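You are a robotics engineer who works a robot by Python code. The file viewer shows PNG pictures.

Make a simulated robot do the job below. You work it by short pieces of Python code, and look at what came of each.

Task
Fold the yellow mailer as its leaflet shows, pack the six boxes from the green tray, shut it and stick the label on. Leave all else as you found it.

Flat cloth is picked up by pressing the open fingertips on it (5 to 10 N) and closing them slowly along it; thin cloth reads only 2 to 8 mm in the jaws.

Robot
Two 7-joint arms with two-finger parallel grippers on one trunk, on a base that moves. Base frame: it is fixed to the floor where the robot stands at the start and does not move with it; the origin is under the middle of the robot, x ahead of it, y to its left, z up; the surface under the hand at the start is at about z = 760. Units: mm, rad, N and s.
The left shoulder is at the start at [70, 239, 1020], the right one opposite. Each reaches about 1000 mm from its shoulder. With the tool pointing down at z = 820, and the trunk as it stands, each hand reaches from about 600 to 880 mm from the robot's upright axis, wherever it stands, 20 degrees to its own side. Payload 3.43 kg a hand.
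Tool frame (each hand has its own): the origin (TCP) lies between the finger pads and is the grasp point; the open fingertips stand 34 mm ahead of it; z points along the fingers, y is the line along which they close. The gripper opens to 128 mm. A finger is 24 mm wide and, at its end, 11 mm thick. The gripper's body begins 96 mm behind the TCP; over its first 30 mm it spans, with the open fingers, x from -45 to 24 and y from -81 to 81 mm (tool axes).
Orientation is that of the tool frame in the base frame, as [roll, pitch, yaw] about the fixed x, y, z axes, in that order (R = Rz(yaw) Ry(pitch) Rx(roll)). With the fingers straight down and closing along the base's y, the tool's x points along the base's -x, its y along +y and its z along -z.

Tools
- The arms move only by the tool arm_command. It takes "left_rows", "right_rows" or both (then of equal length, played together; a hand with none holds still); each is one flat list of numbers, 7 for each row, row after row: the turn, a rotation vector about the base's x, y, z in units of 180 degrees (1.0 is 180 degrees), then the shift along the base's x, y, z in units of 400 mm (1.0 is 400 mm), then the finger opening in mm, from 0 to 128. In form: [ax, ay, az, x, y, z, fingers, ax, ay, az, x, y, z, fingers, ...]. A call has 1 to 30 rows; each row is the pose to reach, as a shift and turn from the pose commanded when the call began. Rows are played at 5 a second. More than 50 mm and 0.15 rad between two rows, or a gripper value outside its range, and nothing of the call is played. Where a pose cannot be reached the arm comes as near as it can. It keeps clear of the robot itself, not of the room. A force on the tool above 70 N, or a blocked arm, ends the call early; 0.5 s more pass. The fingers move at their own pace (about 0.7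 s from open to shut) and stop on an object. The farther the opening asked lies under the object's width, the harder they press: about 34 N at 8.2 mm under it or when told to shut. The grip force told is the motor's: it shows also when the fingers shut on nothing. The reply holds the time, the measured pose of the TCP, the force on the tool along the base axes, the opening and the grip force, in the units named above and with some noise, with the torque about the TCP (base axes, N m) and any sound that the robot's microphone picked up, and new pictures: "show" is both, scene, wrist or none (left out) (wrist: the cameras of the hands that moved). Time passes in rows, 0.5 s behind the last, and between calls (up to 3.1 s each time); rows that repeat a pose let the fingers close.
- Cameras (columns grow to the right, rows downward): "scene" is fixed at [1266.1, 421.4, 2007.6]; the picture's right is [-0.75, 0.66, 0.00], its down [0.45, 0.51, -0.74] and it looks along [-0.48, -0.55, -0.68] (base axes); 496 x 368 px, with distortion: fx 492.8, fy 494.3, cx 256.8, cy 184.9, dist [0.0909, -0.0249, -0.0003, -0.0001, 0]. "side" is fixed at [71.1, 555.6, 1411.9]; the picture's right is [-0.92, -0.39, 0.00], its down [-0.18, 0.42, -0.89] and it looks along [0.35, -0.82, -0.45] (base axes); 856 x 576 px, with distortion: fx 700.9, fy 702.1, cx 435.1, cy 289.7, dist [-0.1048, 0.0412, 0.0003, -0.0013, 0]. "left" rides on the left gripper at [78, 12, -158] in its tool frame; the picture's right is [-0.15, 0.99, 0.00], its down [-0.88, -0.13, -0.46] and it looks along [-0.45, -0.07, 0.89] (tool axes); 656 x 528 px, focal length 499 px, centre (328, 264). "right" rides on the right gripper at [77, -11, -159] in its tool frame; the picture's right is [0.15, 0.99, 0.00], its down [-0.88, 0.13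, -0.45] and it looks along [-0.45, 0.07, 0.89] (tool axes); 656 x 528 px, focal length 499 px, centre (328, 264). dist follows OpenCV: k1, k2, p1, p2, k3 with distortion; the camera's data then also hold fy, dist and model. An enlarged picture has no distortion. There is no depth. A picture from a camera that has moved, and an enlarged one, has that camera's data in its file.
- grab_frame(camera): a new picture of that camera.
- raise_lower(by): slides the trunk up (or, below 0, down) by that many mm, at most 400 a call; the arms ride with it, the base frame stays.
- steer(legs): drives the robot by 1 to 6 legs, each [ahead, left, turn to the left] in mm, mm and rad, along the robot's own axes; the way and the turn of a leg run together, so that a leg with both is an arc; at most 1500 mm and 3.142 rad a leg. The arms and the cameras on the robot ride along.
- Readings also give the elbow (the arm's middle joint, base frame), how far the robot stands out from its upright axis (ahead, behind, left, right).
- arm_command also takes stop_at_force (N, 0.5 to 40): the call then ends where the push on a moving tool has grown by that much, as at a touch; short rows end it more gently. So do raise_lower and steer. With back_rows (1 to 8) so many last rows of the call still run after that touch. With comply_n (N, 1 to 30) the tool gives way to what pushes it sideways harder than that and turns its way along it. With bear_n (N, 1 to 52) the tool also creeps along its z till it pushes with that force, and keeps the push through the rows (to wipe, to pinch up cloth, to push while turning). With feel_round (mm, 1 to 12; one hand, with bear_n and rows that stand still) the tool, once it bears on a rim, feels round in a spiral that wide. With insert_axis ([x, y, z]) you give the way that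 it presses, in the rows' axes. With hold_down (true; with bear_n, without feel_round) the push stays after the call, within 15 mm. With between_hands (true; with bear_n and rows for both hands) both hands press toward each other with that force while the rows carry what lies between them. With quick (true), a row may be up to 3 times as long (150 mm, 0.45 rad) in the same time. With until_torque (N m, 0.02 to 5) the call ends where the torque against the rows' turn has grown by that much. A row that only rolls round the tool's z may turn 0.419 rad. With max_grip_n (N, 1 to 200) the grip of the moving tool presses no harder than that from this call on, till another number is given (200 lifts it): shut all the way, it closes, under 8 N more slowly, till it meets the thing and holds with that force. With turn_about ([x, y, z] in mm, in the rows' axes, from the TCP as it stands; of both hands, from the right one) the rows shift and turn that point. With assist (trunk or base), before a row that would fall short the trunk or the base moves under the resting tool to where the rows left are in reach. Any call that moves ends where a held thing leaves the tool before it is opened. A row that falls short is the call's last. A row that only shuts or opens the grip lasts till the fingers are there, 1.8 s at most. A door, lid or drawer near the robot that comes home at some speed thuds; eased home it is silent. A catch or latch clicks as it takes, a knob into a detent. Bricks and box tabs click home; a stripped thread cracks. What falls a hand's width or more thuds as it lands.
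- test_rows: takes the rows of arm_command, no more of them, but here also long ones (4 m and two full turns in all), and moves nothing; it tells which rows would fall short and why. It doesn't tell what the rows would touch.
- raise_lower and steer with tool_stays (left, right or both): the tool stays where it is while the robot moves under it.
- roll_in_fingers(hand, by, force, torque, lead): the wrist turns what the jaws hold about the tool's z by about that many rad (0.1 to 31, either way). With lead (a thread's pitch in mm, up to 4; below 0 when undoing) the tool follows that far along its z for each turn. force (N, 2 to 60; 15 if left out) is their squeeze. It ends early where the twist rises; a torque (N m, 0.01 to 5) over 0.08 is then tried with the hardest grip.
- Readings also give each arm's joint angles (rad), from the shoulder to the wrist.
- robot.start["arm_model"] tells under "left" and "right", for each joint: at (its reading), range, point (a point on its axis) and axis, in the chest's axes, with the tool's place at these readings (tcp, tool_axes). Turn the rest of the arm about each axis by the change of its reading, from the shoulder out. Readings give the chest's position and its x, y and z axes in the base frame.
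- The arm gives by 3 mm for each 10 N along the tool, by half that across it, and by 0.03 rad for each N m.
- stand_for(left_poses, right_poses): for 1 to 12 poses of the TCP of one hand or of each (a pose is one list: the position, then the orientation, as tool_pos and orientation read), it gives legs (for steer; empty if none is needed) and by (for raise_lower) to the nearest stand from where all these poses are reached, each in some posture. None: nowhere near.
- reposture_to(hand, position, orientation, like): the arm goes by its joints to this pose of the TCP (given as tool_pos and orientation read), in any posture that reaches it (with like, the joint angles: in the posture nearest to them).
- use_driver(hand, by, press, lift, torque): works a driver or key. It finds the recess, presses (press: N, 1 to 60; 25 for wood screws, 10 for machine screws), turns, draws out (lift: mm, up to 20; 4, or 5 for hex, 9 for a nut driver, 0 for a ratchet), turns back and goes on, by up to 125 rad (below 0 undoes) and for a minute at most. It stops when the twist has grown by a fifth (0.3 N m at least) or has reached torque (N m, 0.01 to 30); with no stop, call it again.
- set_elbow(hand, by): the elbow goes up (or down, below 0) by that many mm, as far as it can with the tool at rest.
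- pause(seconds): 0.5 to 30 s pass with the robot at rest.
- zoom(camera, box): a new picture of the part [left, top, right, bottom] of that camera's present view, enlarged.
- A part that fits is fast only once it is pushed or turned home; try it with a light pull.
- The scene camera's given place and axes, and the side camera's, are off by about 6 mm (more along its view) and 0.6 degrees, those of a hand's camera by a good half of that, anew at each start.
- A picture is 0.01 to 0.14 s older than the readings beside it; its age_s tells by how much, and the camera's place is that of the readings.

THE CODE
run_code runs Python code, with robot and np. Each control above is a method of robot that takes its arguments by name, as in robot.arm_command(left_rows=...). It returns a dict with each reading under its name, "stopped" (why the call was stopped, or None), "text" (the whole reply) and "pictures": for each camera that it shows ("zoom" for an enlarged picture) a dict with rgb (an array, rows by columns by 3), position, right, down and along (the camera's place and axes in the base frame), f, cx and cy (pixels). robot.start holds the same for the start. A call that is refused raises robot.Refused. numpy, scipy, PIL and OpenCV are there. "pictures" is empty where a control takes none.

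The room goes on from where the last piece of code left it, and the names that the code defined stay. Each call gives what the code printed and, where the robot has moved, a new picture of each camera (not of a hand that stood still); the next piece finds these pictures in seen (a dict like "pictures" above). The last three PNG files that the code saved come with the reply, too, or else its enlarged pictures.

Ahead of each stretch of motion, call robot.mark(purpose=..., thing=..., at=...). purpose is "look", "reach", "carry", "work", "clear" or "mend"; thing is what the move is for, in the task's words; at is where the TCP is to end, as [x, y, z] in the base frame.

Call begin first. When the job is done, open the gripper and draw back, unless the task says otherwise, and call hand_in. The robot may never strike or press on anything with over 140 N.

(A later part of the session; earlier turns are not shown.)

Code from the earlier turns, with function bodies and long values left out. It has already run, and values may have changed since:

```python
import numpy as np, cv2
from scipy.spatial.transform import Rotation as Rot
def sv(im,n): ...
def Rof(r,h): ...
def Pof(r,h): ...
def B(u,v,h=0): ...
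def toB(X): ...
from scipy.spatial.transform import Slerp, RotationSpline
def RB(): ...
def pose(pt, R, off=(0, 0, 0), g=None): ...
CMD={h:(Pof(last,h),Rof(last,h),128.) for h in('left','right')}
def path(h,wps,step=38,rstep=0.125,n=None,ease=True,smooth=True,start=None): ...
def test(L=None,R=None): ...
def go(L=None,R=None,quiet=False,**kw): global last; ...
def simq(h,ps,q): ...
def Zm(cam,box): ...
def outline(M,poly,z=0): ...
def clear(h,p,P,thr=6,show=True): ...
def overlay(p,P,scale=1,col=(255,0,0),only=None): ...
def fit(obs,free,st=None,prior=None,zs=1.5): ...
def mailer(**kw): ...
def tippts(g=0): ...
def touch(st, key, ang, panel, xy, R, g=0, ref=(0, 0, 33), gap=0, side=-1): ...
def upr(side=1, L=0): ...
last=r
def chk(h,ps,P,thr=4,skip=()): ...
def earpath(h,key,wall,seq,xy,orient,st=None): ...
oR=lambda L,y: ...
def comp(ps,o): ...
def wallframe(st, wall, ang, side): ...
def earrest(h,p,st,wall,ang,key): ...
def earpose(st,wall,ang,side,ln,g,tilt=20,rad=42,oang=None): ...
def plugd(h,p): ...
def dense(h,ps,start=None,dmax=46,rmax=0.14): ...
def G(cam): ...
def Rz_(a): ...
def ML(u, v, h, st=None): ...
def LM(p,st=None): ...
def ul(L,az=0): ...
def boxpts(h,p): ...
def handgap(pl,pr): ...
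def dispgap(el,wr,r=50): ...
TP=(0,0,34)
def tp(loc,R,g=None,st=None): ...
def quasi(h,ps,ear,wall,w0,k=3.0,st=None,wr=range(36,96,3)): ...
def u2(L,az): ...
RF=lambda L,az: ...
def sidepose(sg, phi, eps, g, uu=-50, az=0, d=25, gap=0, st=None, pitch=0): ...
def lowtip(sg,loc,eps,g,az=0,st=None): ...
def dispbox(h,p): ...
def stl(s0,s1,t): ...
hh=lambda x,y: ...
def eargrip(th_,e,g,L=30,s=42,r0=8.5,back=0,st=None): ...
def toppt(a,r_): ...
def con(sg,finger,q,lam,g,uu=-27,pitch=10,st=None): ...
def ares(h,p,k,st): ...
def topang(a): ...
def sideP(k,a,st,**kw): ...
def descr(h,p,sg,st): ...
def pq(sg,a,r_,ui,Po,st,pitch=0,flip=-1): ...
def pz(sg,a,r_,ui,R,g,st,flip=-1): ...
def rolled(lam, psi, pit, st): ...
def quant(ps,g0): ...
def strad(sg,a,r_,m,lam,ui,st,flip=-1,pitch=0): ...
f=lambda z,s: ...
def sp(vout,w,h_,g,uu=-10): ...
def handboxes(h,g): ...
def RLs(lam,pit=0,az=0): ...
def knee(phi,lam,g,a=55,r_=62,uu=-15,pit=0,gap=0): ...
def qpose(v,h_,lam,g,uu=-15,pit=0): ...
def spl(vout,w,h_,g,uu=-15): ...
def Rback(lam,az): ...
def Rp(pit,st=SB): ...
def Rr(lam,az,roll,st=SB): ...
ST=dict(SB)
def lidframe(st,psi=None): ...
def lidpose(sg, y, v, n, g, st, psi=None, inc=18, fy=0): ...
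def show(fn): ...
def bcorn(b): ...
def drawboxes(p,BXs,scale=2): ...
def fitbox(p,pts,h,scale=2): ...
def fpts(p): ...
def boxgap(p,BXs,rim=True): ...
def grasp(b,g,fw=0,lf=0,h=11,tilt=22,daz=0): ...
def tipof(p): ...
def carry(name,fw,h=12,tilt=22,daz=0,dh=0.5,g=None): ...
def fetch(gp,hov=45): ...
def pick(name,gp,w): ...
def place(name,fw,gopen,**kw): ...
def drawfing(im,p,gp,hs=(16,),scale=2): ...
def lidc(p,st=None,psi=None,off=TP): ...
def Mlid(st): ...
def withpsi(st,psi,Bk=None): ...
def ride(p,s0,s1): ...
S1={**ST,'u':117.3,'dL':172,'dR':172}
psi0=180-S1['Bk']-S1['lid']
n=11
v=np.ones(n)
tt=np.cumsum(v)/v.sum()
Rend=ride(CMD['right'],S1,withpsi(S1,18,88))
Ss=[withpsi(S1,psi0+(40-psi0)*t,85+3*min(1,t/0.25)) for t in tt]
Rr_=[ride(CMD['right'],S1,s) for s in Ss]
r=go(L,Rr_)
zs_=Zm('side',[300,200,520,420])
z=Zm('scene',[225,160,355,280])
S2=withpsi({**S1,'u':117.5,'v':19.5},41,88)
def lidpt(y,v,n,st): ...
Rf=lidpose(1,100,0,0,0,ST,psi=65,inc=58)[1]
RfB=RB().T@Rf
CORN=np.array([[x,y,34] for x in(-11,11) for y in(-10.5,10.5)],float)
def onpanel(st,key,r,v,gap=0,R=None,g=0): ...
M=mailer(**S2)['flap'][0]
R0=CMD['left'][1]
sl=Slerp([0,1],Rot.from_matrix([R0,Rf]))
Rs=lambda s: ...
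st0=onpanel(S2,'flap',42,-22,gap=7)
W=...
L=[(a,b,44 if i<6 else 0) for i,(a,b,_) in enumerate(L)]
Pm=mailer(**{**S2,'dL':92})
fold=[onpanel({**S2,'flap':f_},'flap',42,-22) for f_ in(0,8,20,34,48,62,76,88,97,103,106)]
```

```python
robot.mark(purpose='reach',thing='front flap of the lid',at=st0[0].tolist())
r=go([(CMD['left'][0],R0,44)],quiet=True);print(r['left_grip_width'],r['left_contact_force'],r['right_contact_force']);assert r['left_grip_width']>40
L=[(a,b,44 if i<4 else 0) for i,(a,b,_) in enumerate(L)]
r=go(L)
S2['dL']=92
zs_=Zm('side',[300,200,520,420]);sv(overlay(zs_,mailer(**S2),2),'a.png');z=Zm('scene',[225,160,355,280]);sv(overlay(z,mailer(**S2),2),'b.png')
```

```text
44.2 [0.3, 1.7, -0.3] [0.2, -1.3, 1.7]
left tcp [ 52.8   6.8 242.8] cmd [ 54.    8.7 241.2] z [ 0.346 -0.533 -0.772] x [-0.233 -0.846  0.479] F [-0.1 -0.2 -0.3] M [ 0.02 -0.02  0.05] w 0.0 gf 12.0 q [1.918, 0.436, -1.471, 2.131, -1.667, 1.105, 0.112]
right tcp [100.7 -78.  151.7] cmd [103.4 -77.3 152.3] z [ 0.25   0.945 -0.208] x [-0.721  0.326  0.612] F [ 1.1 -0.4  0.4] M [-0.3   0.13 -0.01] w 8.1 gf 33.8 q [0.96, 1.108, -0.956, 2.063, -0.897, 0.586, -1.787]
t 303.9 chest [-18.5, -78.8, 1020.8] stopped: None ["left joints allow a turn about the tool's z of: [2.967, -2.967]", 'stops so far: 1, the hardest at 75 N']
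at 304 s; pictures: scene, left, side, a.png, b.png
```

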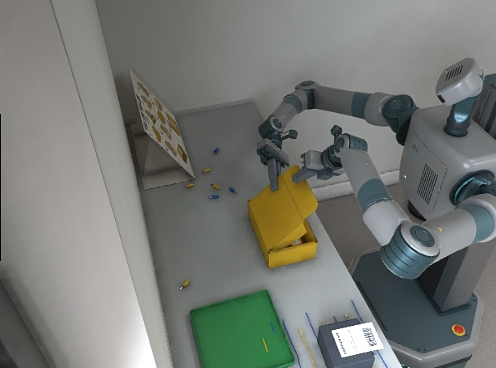

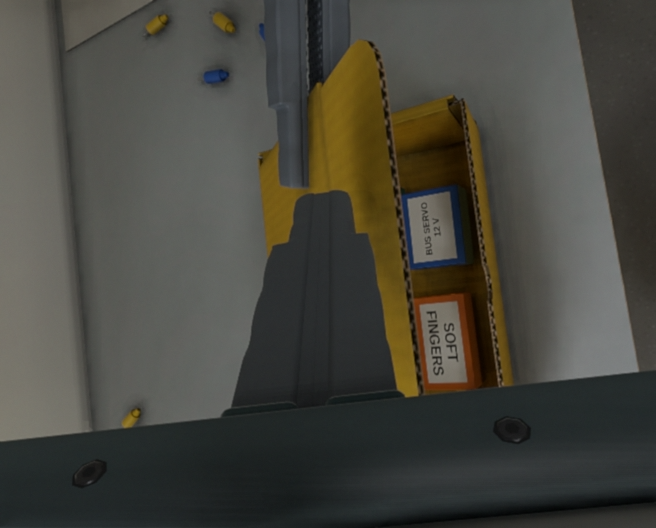

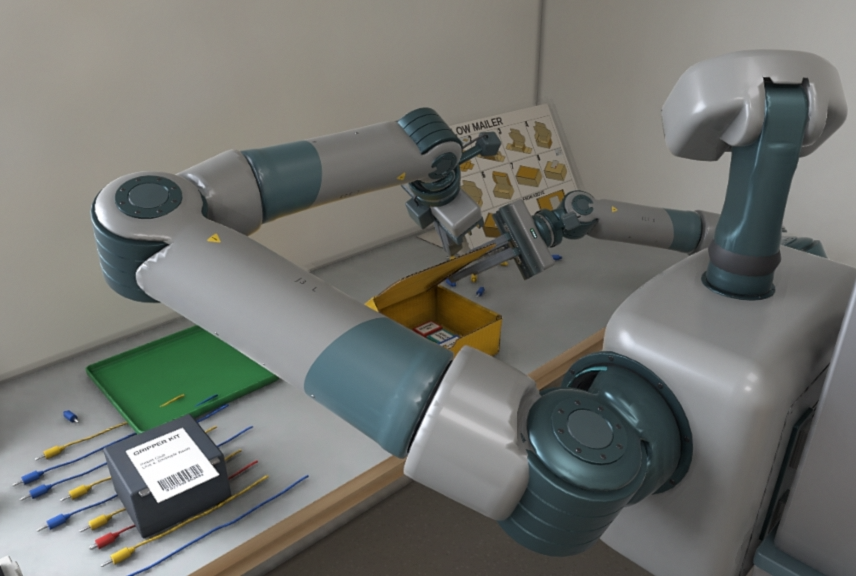

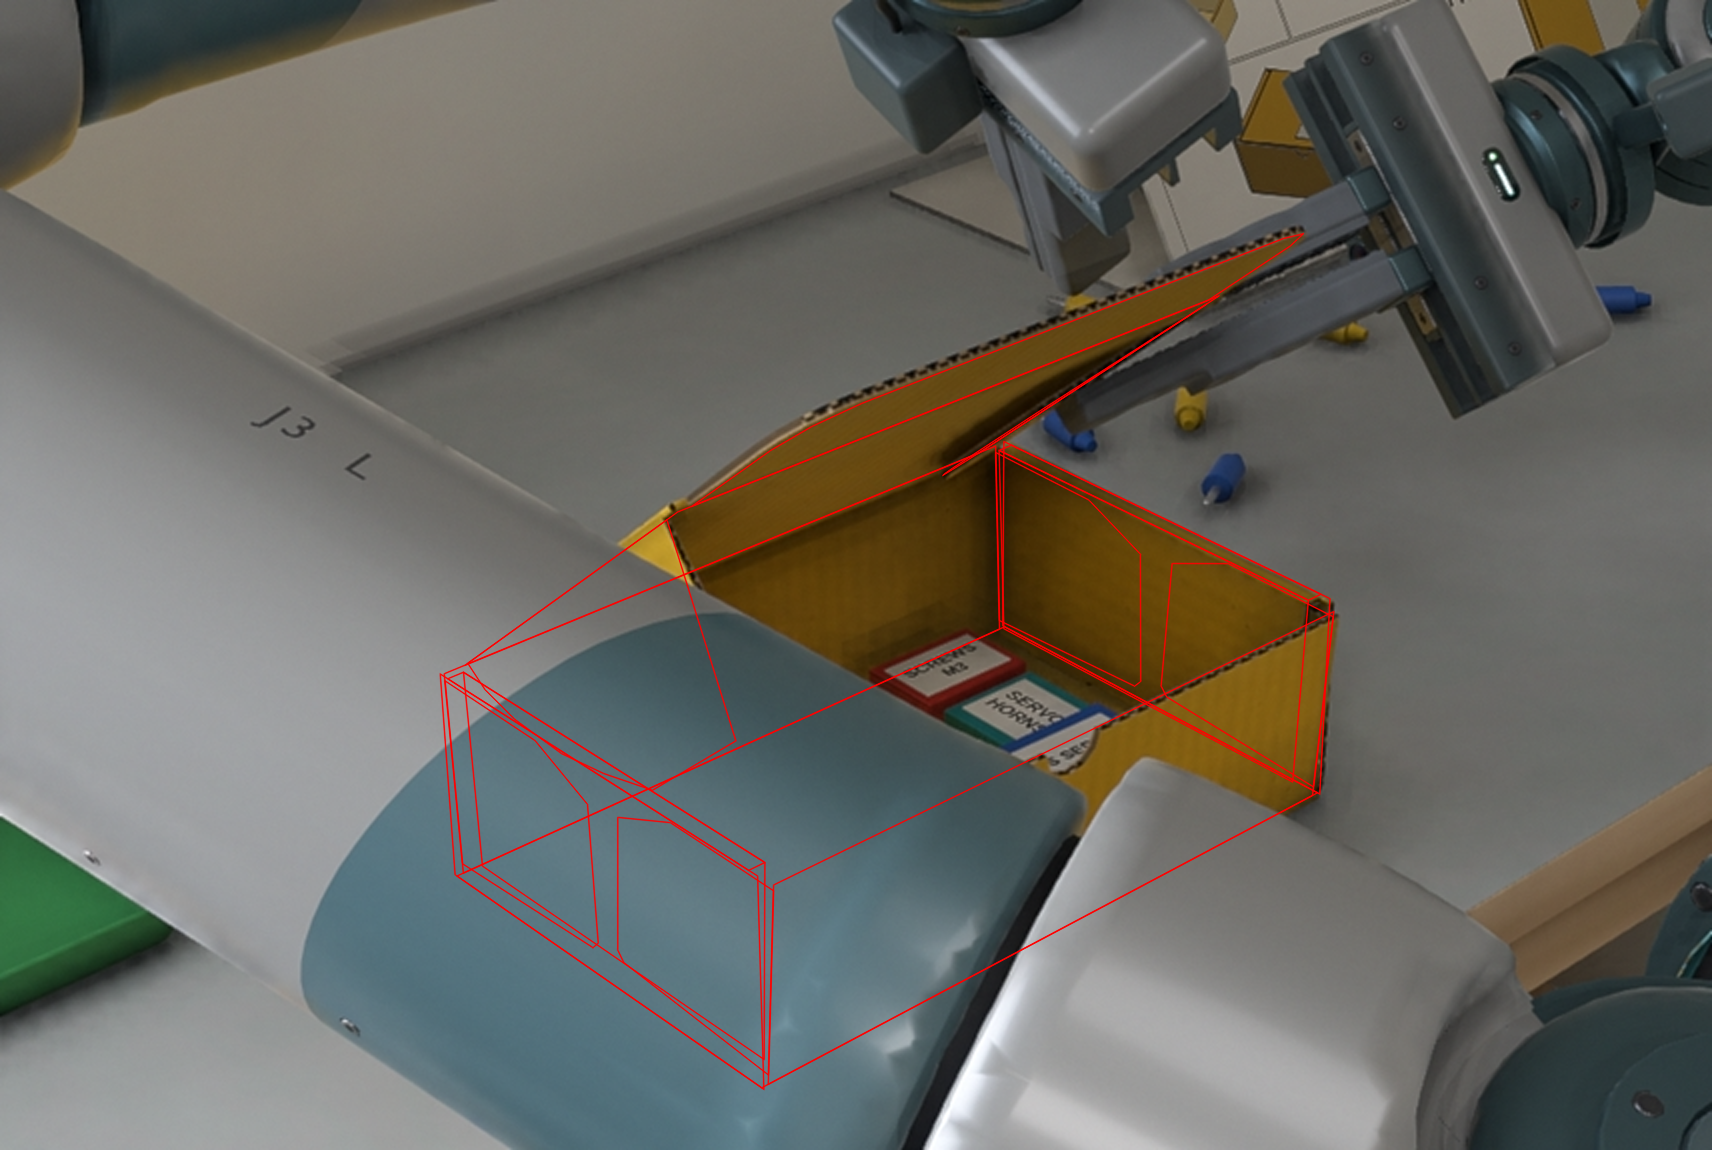

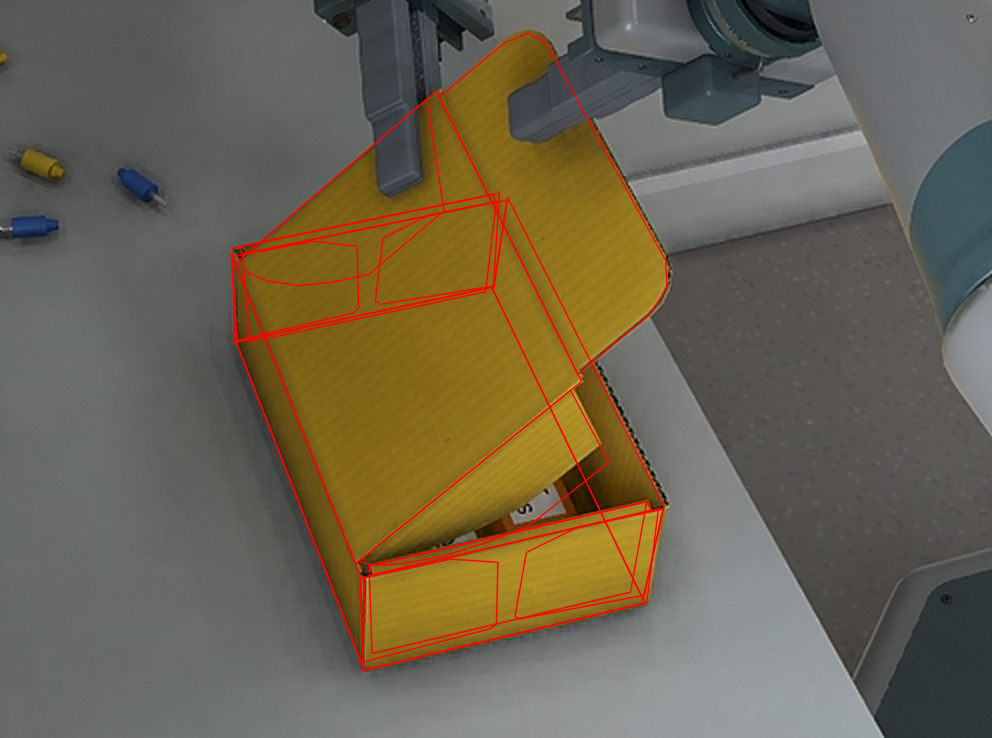

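```python
S2['dL']=104;offL=Pof(last,'left')-CMD['left'][0]
FA=(0,10,24,38,52,66,79,90,99,105,108)
fold=comp([onpanel({**S2,'flap':f_},'flap',42,-20) for f_ in FA],offL)
robot.mark(purpose='work',thing='fold the front flap of the lid',at=fold[-1][0].tolist())
r=go(fold)
Pm=mailer(**{**S2,'flap':105})
pr=G('right');sv(overlay(pr,Pm,2,only=['flap','lid','F']),'a.png');z=Zm('scene',[225,160,355,280]);sv(overlay(z,Pm,2),'b.png')
zs_=Zm('side',[300,200,520,420]);sv(overlay(zs_,Pm,2),'c.png')
```

```text
left tcp [ 41.2   9.6 162.4] cmd [ 43.7  11.3 159.2] z [ 0.349 -0.537 -0.768] x [-0.238 -0.843  0.482] F [-2.6 -0.3  6.3] M [-0.02 -0.1  -0.07] w 0.0 gf 11.1 q [1.789, 0.442, -1.555, 2.243, -1.902, 1.077, 0.234]
right tcp [102.7 -78.4 152. ] cmd [103.4 -77.3 152.3] z [ 0.25   0.945 -0.212] x [-0.724  0.328  0.608] F [ 2.3 -0.4 -0.8] M [-0.47  0.02 -0.03] w 7.9 gf 34.2 q [0.958, 1.108, -0.958, 2.063, -0.901, 0.586, -1.792]
t 306.4 chest [-19.4, -81.5, 1023.8] stopped: None ["left joints allow a turn about the tool's z of: [4.538, -3.142]", 'stops so far: 1, the hardest at 75 N']
at 306 s; pictures: scene, left, side, a.png, b.png, c.png
```

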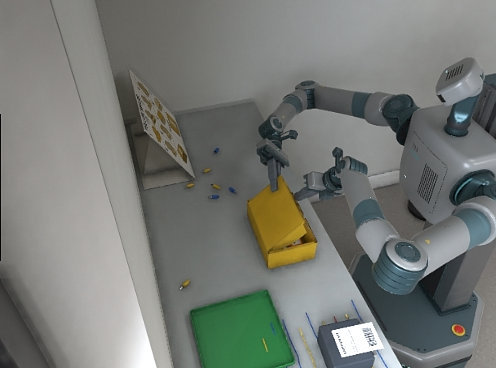

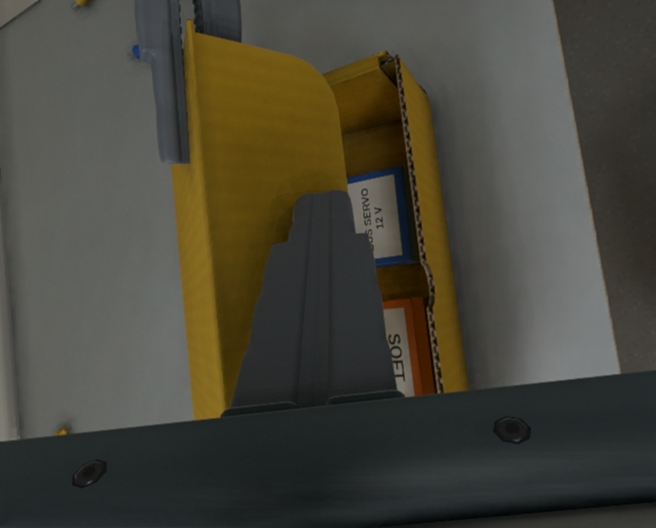

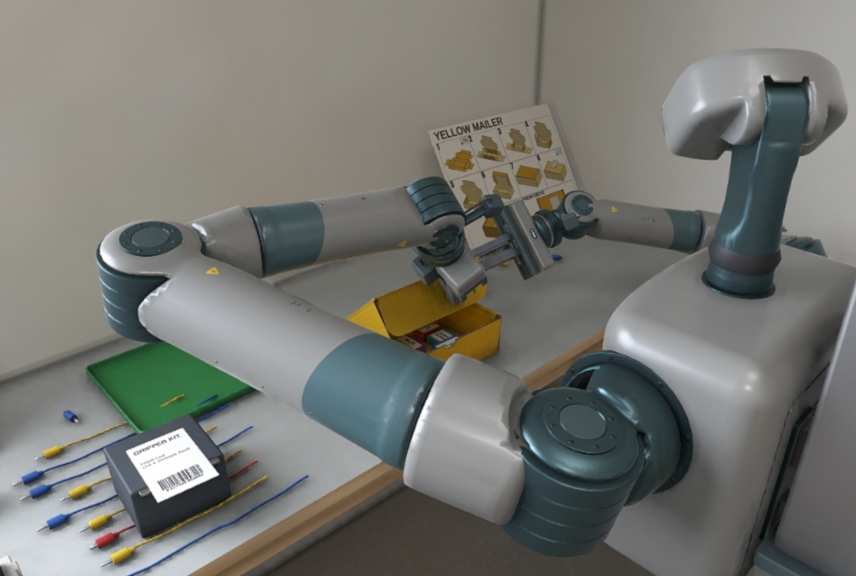

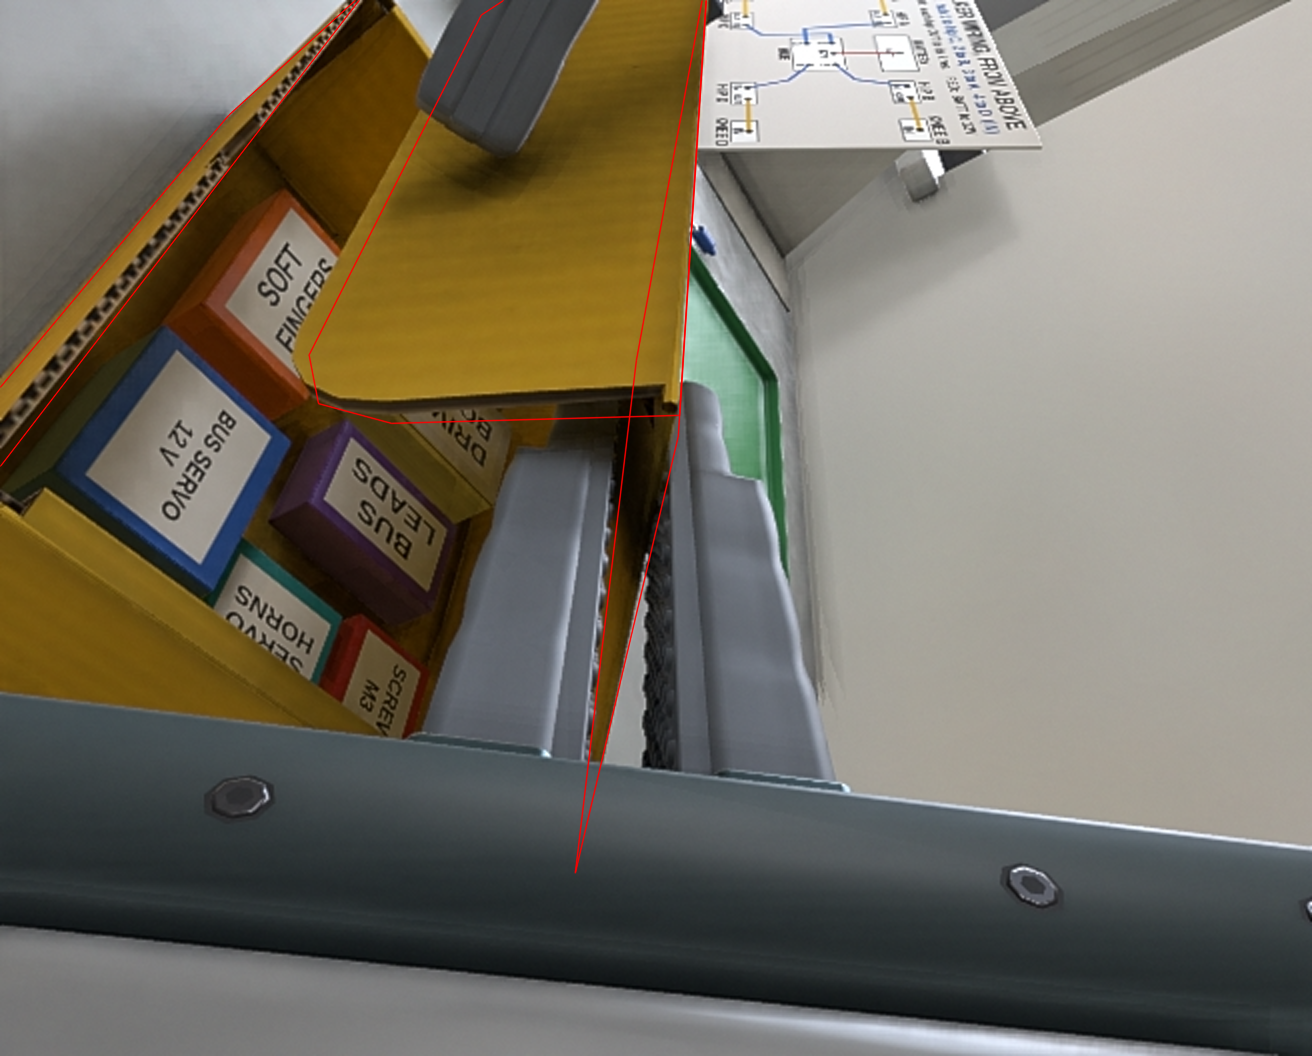

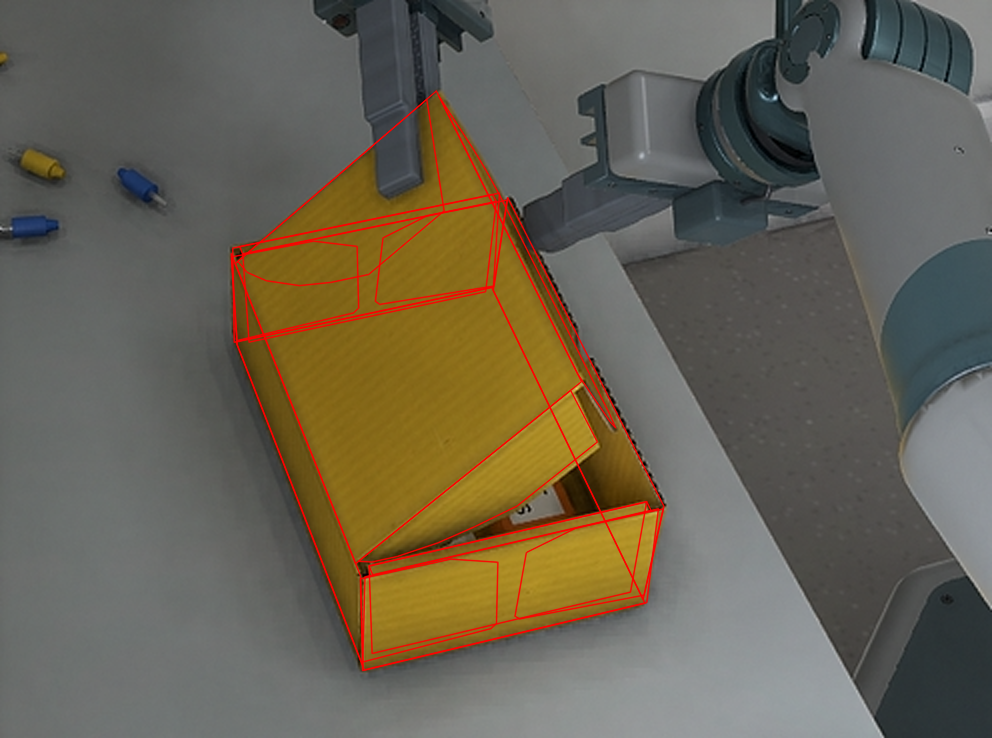

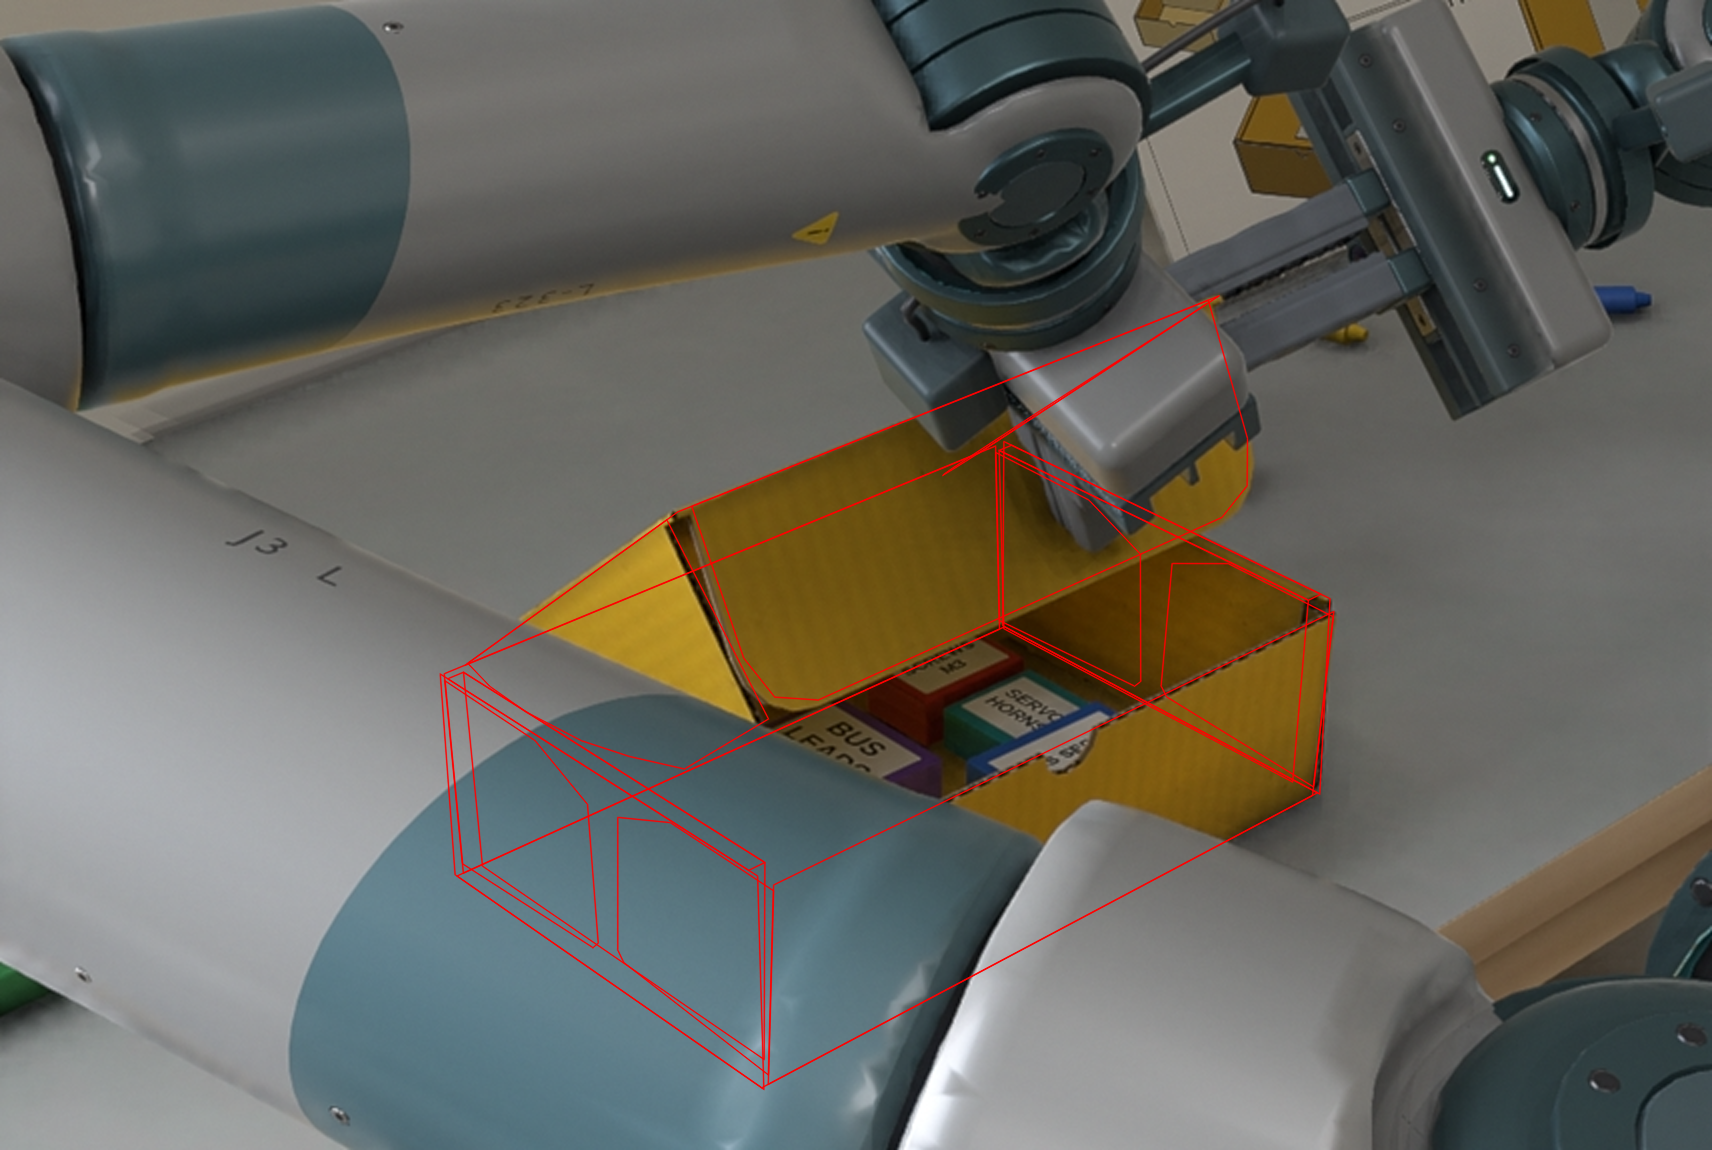

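```python
n=7;v=np.ones(n);v[0]=.6;v[-1]=.5;tt=np.cumsum(v)/v.sum()
Ss=[withpsi(S2,41+(17.5-41)*t) for t in tt]
Rr_=[ride(CMD['right'],S2,s) for s in Ss]
L=comp([onpanel({**s,'flap':108-1.0*t},'flap',42-14*t,-20) for s,t in zip(Ss,tt)],offL)
for s,a,b in zip(Ss,L,Rr_):
    P_=mailer(**{**s,'flap':103});tipf=outline(P_['flap'][0],np.array([[67.,0]]))[0]
    print(round(180-88-s['lid'],1),LM(tipf,S2).round(1),[c for c in clear('left',(a[0]+offL,a[1],0),P_,thr=9) if c[0]!='flap'],[c for c in clear('right',(b[0],b[1],8),P_,thr=12) if c[0] not in('lid','dR')],handgap(a,b))
print(LM(outline(P_['F'][0],np.array([[72.5,0]]))[0],S2))
robot.mark(purpose='work',thing='lower the lid and tuck the front flap inside the front wall',at=Rr_[-1][0].tolist())
r=go(L,Rr_);S3={**Ss[-1],'flap':102}
Pm=mailer(**S3)
pr=G('right');sv(overlay(pr,Pm,2,only=['flap','lid','F']),'a.png');z=Zm('scene',[225,160,355,280]);sv(overlay(z,Pm,2),'b.png')
zs_=Zm('side',[300,200,520,420]);sv(zs_['rgb'],'c.png')
```

```text
38.7 [-66.   0. 107.] [] [('flap', 'f-', 8.7), ('flap', 'F+', 10.9), ('flap', 'F-', 6.1)] 40.0
34.8 [-67.9   0.   97.1] [] [('flap', 'f-', 8.7), ('flap', 'F+', 10.9), ('flap', 'F-', 6.1)] 39.0
31.0 [-69.1   0.   87.2] [] [('flap', 'f-', 8.7), ('flap', 'F+', 10.9), ('flap', 'F-', 6.1)] 38.0
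27.1 [-69.7   0.   77.2] [] [('flap', 'f-', 8.7), ('flap', 'F+', 10.9), ('flap', 'F-', 6.1)] 37.0
23.3 [-69.6   0.   67.2] [] [('flap', 'f-', 8.7), ('flap', 'F+', 10.9), ('flap', 'F-', 6.1)] 37.0
19.4 [-68.8   0.   57.2] [] [('flap', 'f-', 8.7), ('flap', 'F+', 10.9), ('flap', 'F-', 6.1)] 37.0
17.5 [-68.2   0.   52.2] [('F', 'f+', 6.0)] [('flap', 'f-', 8.7), ('flap', 'F+', 10.9), ('flap', 'F-', 6.1), ('oR', 'F-', 10.3), ('sR', 'F-', 9.8), ('iR', 'F-', 9.8)] 37.0
[-8.13510749e+01  2.88025202e-03  7.36142080e+01]
left tcp [ 26.6  12.7 114. ] cmd [ 30.   12.7 115.6] z [ 0.342 -0.532 -0.774] x [-0.232 -0.846  0.479] F [-4.8 -0.7 -2.5] M [-0.01  0.18 -0.04] w 0.0 gf 10.8 q [1.714, 0.435, -1.607, 2.299, -2.03, 1.082, 0.305]
right tcp [ 81.2 -78.7 112.1] cmd [ 79.7 -76.9 109.1] z [ 0.322  0.942 -0.091] x [-0.901  0.334  0.275] F [5.7 0.9 3.4] M [-0.17  0.17 -0.32] w 7.9 gf 33.8 q [0.623, 1.094, -0.754, 2.135, -0.888, 0.457, -2.33]
t 308.2 chest [-19.2, -79.7, 1022.5] stopped: None ["left joints allow a turn about the tool's z of: [4.538, -3.142]", "right joints allow a turn about the tool's z of: [6.283, -0.873]", 'stops so far: 1, the hardest at 75 N']
at 308 s; pictures: scene, right, left, side, a.png, b.png, c.png
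```

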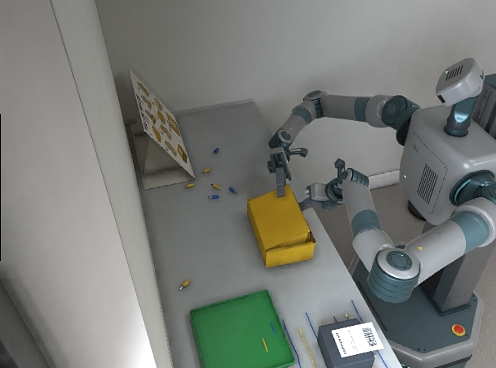

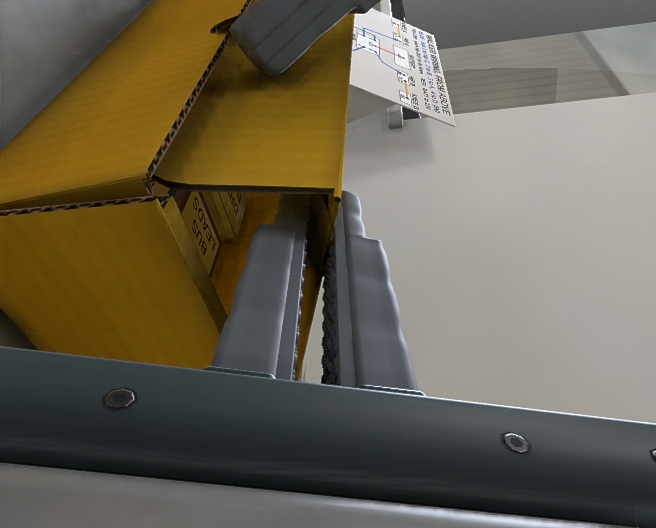

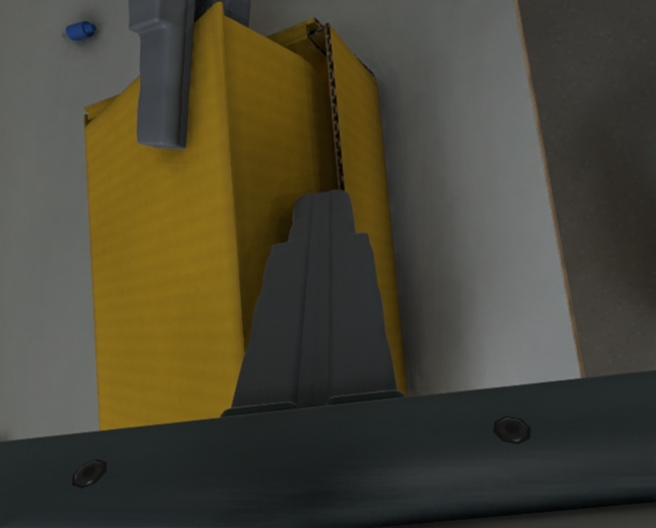

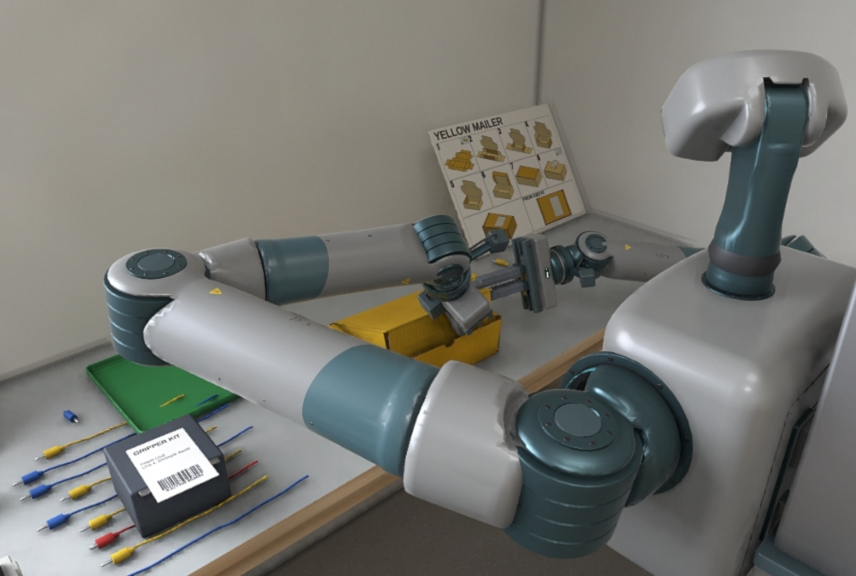

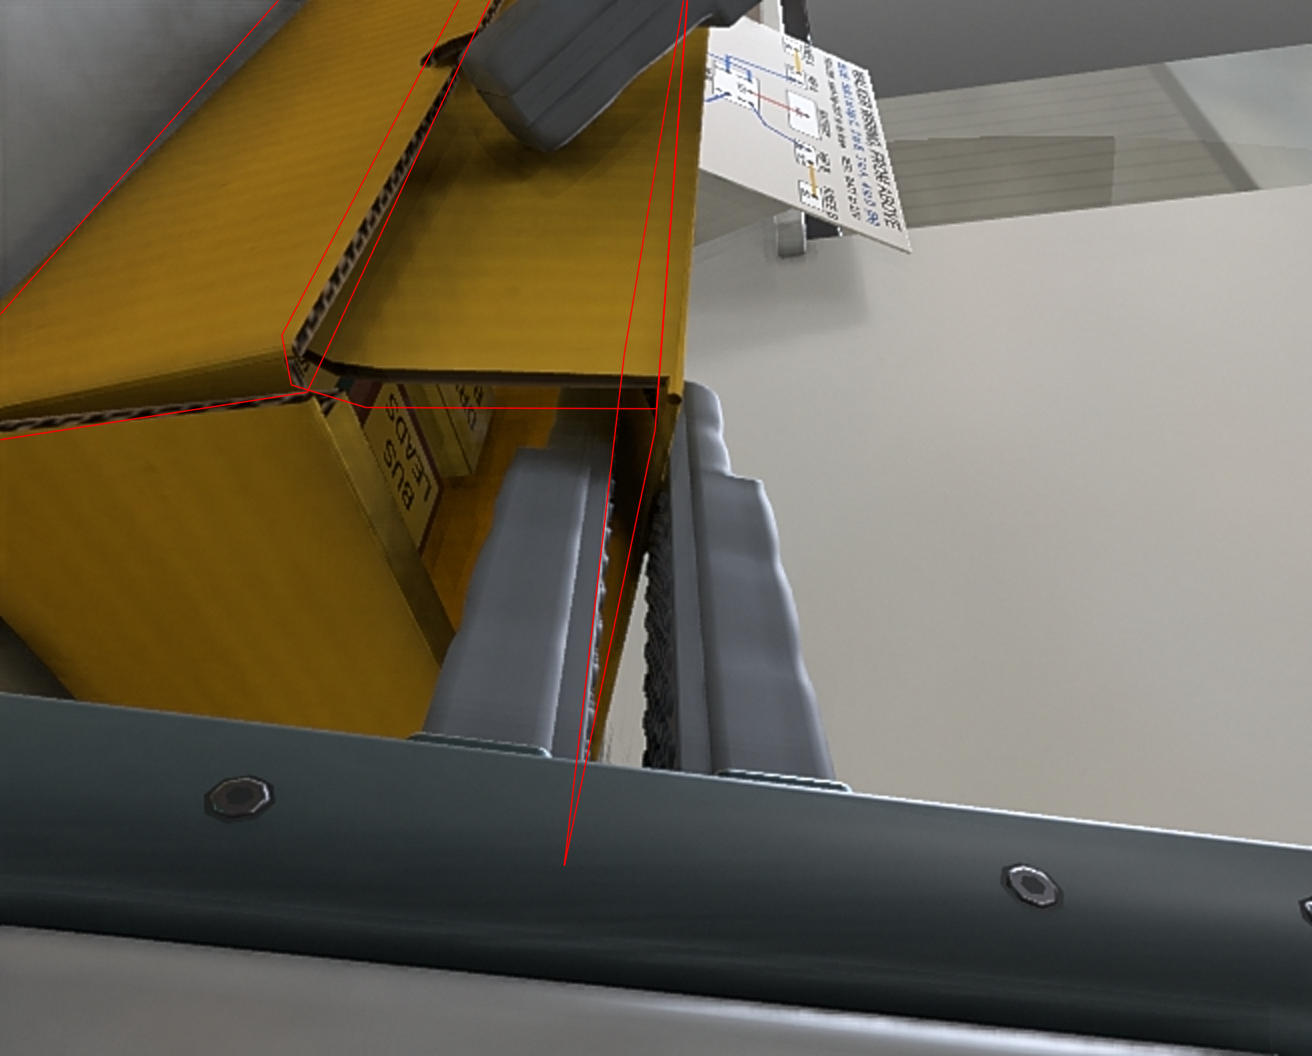

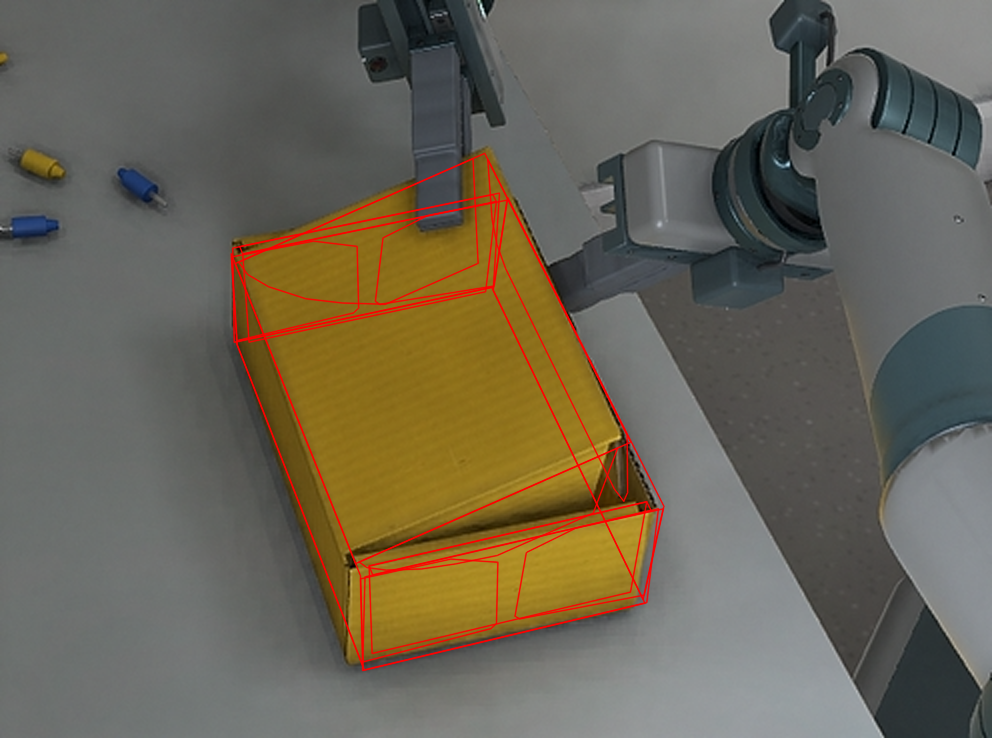

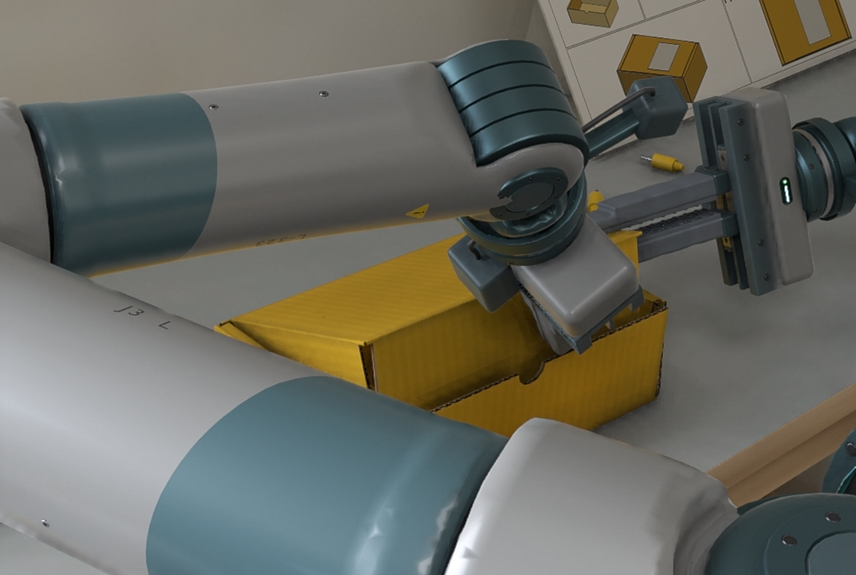

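```python
pl=G('left');print(mailer(**S3)['lid'][0].round(2))
obs=[(z,'lid',(149,110),hh(619,438),0),(z,'lid',(149,-110),hh(485,149),0),(z,'lid',(0,110),hh(353,556),0),(z,'F',(72.5,118),hh(656,508),0),(pl,'lid',(149,-110),(221,3),0),(pl,'F',(72.5,-118),(328,25),0),(pl,'lid',(0,-110),(86,124),0),(pr,'lid',(149,-110),hh(676,398),0)]
S4=fit(obs,['u','v','yaw','lid'],S3);print(180-S4['Bk']-S4['lid'])
Pm=mailer(**S4);sv(overlay(z,Pm,2),'a.png');sv(overlay(pl,Pm,2),'b.png')
print(lidc((Pof(last,'right'),Rof(last,'right')),S4).round(1))
```

```text
[[-9.5000e-01  1.0000e-02 -3.0000e-01  1.9675e+02]
 [ 1.0000e-02  1.0000e+00  0.0000e+00  1.8400e+01]
 [ 3.0000e-01 -0.0000e+00 -9.5000e-01  7.3800e+01]
 [ 0.0000e+00  0.0000e+00  0.0000e+00  1.0000e+00]]
{'u': 118.3, 'v': 16.1, 'yaw': -3.0, 'lid': 73.2} res [  0.3   1.9   5.6 192.9   1.3 266.7   4.1   3.4]
18.766493842017326
[108.  -64.   -0.2]
at 308 s; pictures: a.png, b.png
```

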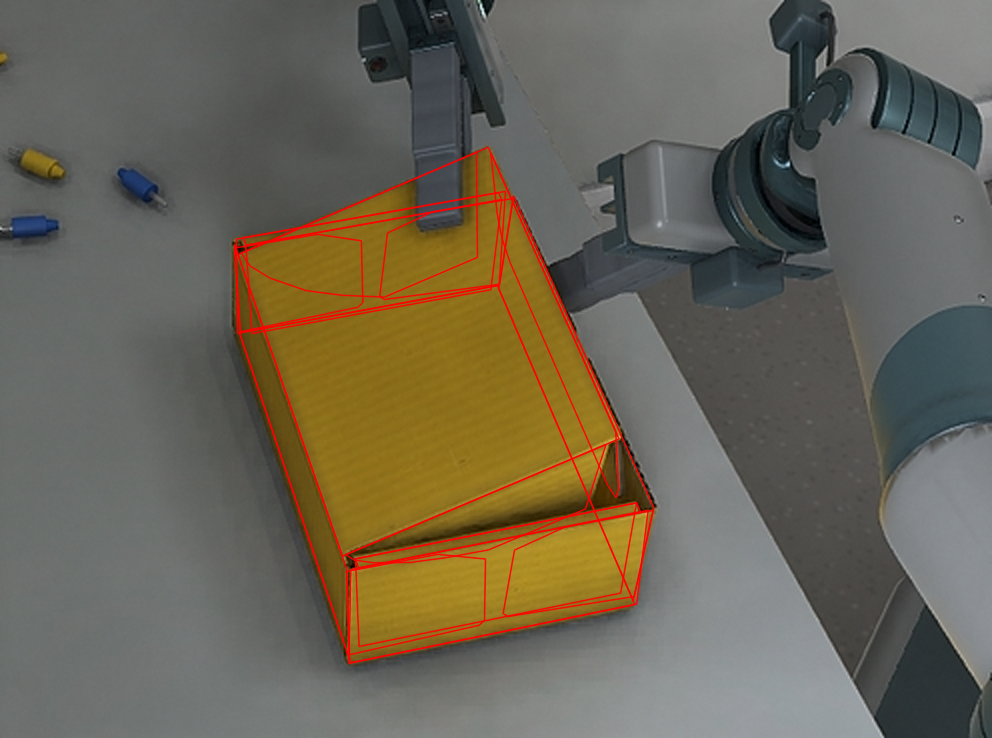

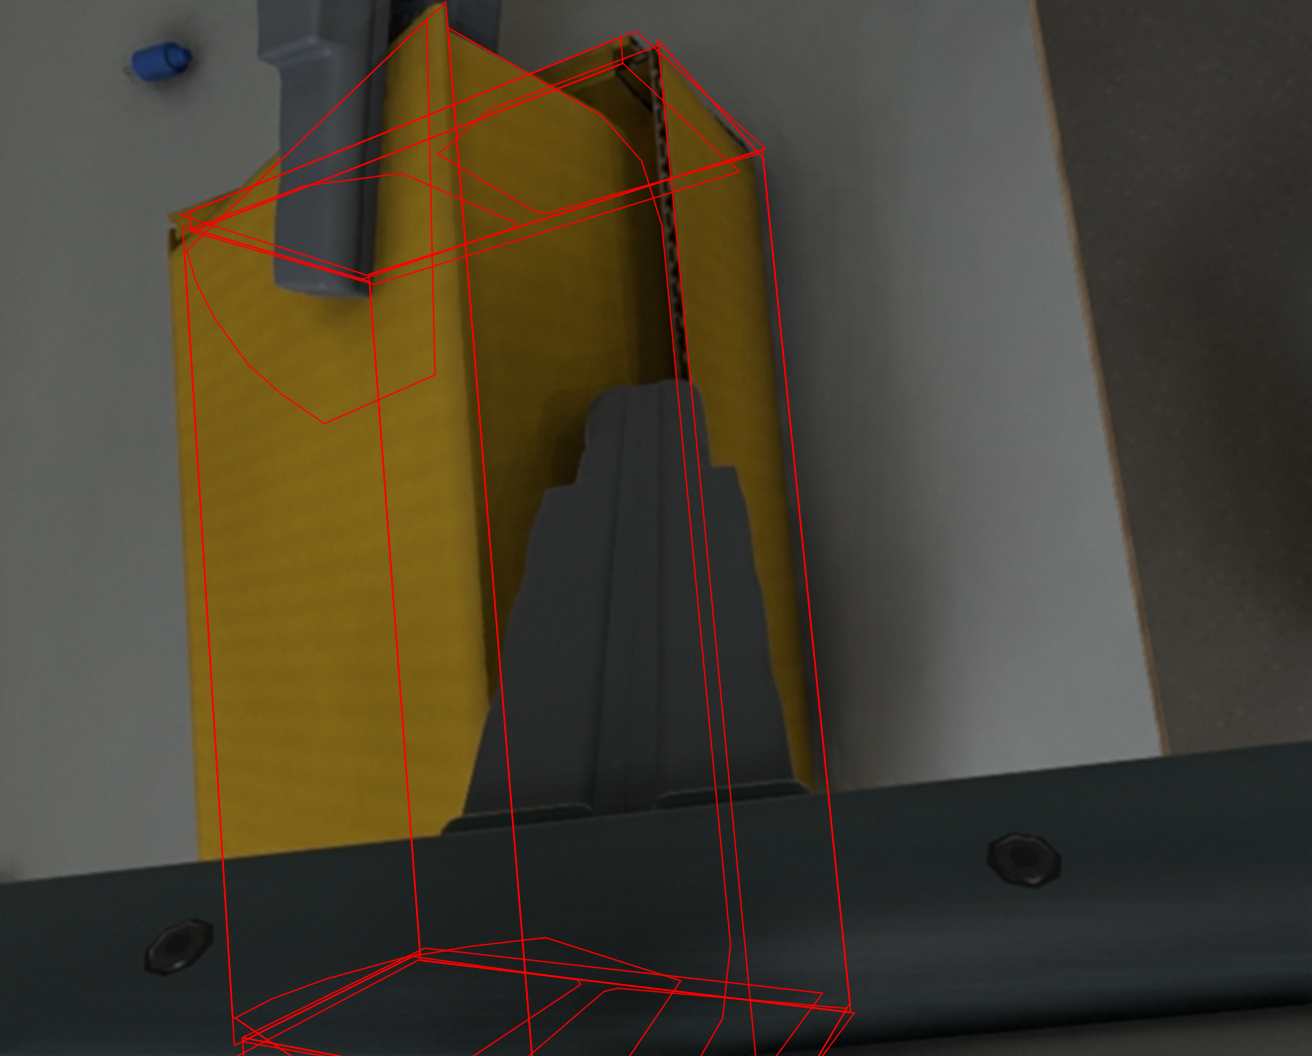

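```python
obs[3]=(z,'F',(72.5,-118),hh(656,508),0);obs[5]=(pl,'F',(72.5,118),(328,25),0)
S4=fit(obs,['u','v','yaw','lid','Bk'],S3);print(180-S4['Bk']-S4['lid'])
S4['flap']=93;Pm=mailer(**S4)
top=onpanel(S4,'lid',132,5,gap=0.5);tq=tipof(top);t0=tipof((Pof(last,'left'),Rf,0));print(t0.round(1),tq.round(1))
W=[pose(t0+[-7,3,10],Rf,TP,0),pose(t0+[-4,10,38],Rf,TP,0),pose(tq+[-18,-5,17],Rf,TP,0),pose(tq+[0,0,7],Rf,TP,0),top]
L=path('left',W,n=8,start=(Pof(last,'left'),Rf,0))
print(np.array([tipof(p) for p in L]).round(1),chk('left',L,Pm,thr=5),min(handgap(p,CMD['right']) for p in L))
L=comp(L,offL)
robot.mark(purpose='reach',thing='top of the lid',at=L[-1][0].tolist())
r=go(L)
```

```text
{'u': 118.2, 'v': 17.4, 'yaw': -2.6, 'lid': 72.7, 'Bk': 88.4} res [1.2 1.9 4.1 0.4 0.3 1.6 5.1 2.8]
18.948249983891287
[38.4 -5.5 87.8] [ 80.2  15.3 128.6]
[[ 32.4  -3.3  95. ]
 [ 31.3   0.7 109.5]
 [ 33.9   4.2 124.4]
 [ 42.4   6.4 136. ]
 [ 56.8   9.1 144.6]
 [ 71.8  12.9 143.1]
 [ 80.2  15.3 135.5]
 [ 80.2  15.3 128.6]] [(0, [('flap', 'f-', 1.2)]), (7, [('lid', 'f+', -0.5)])] 46.0
left tcp [ 69.1  35.7 152.5] cmd [ 69.7  35.3 153.1] z [ 0.348 -0.533 -0.771] x [-0.234 -0.846  0.479] F [-0.3  0.3  0.2] M [ 0.04 -0.    0.  ] w 0.0 gf 11.1 q [1.772, 0.508, -1.578, 2.199, -1.871, 1.031, 0.117]
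right tcp [ 78.6 -76.4 108.6] cmd [ 79.7 -76.9 109.1] z [ 0.308  0.946 -0.1  ] x [-0.905  0.323  0.276] F [1.5 0.4 2.4] M [-0.27  0.04  0.  ] w 7.9 gf 34.0 q [0.62, 1.091, -0.754, 2.129, -0.885, 0.473, -2.34]
t 310.3 chest [-18.9, -78.2, 1022.1] stopped: None ["left joints allow a turn about the tool's z of: [4.363, -3.316]", 'stops so far: 1, the hardest at 75 N']
at 310 s; pictures: scene, left, side
```

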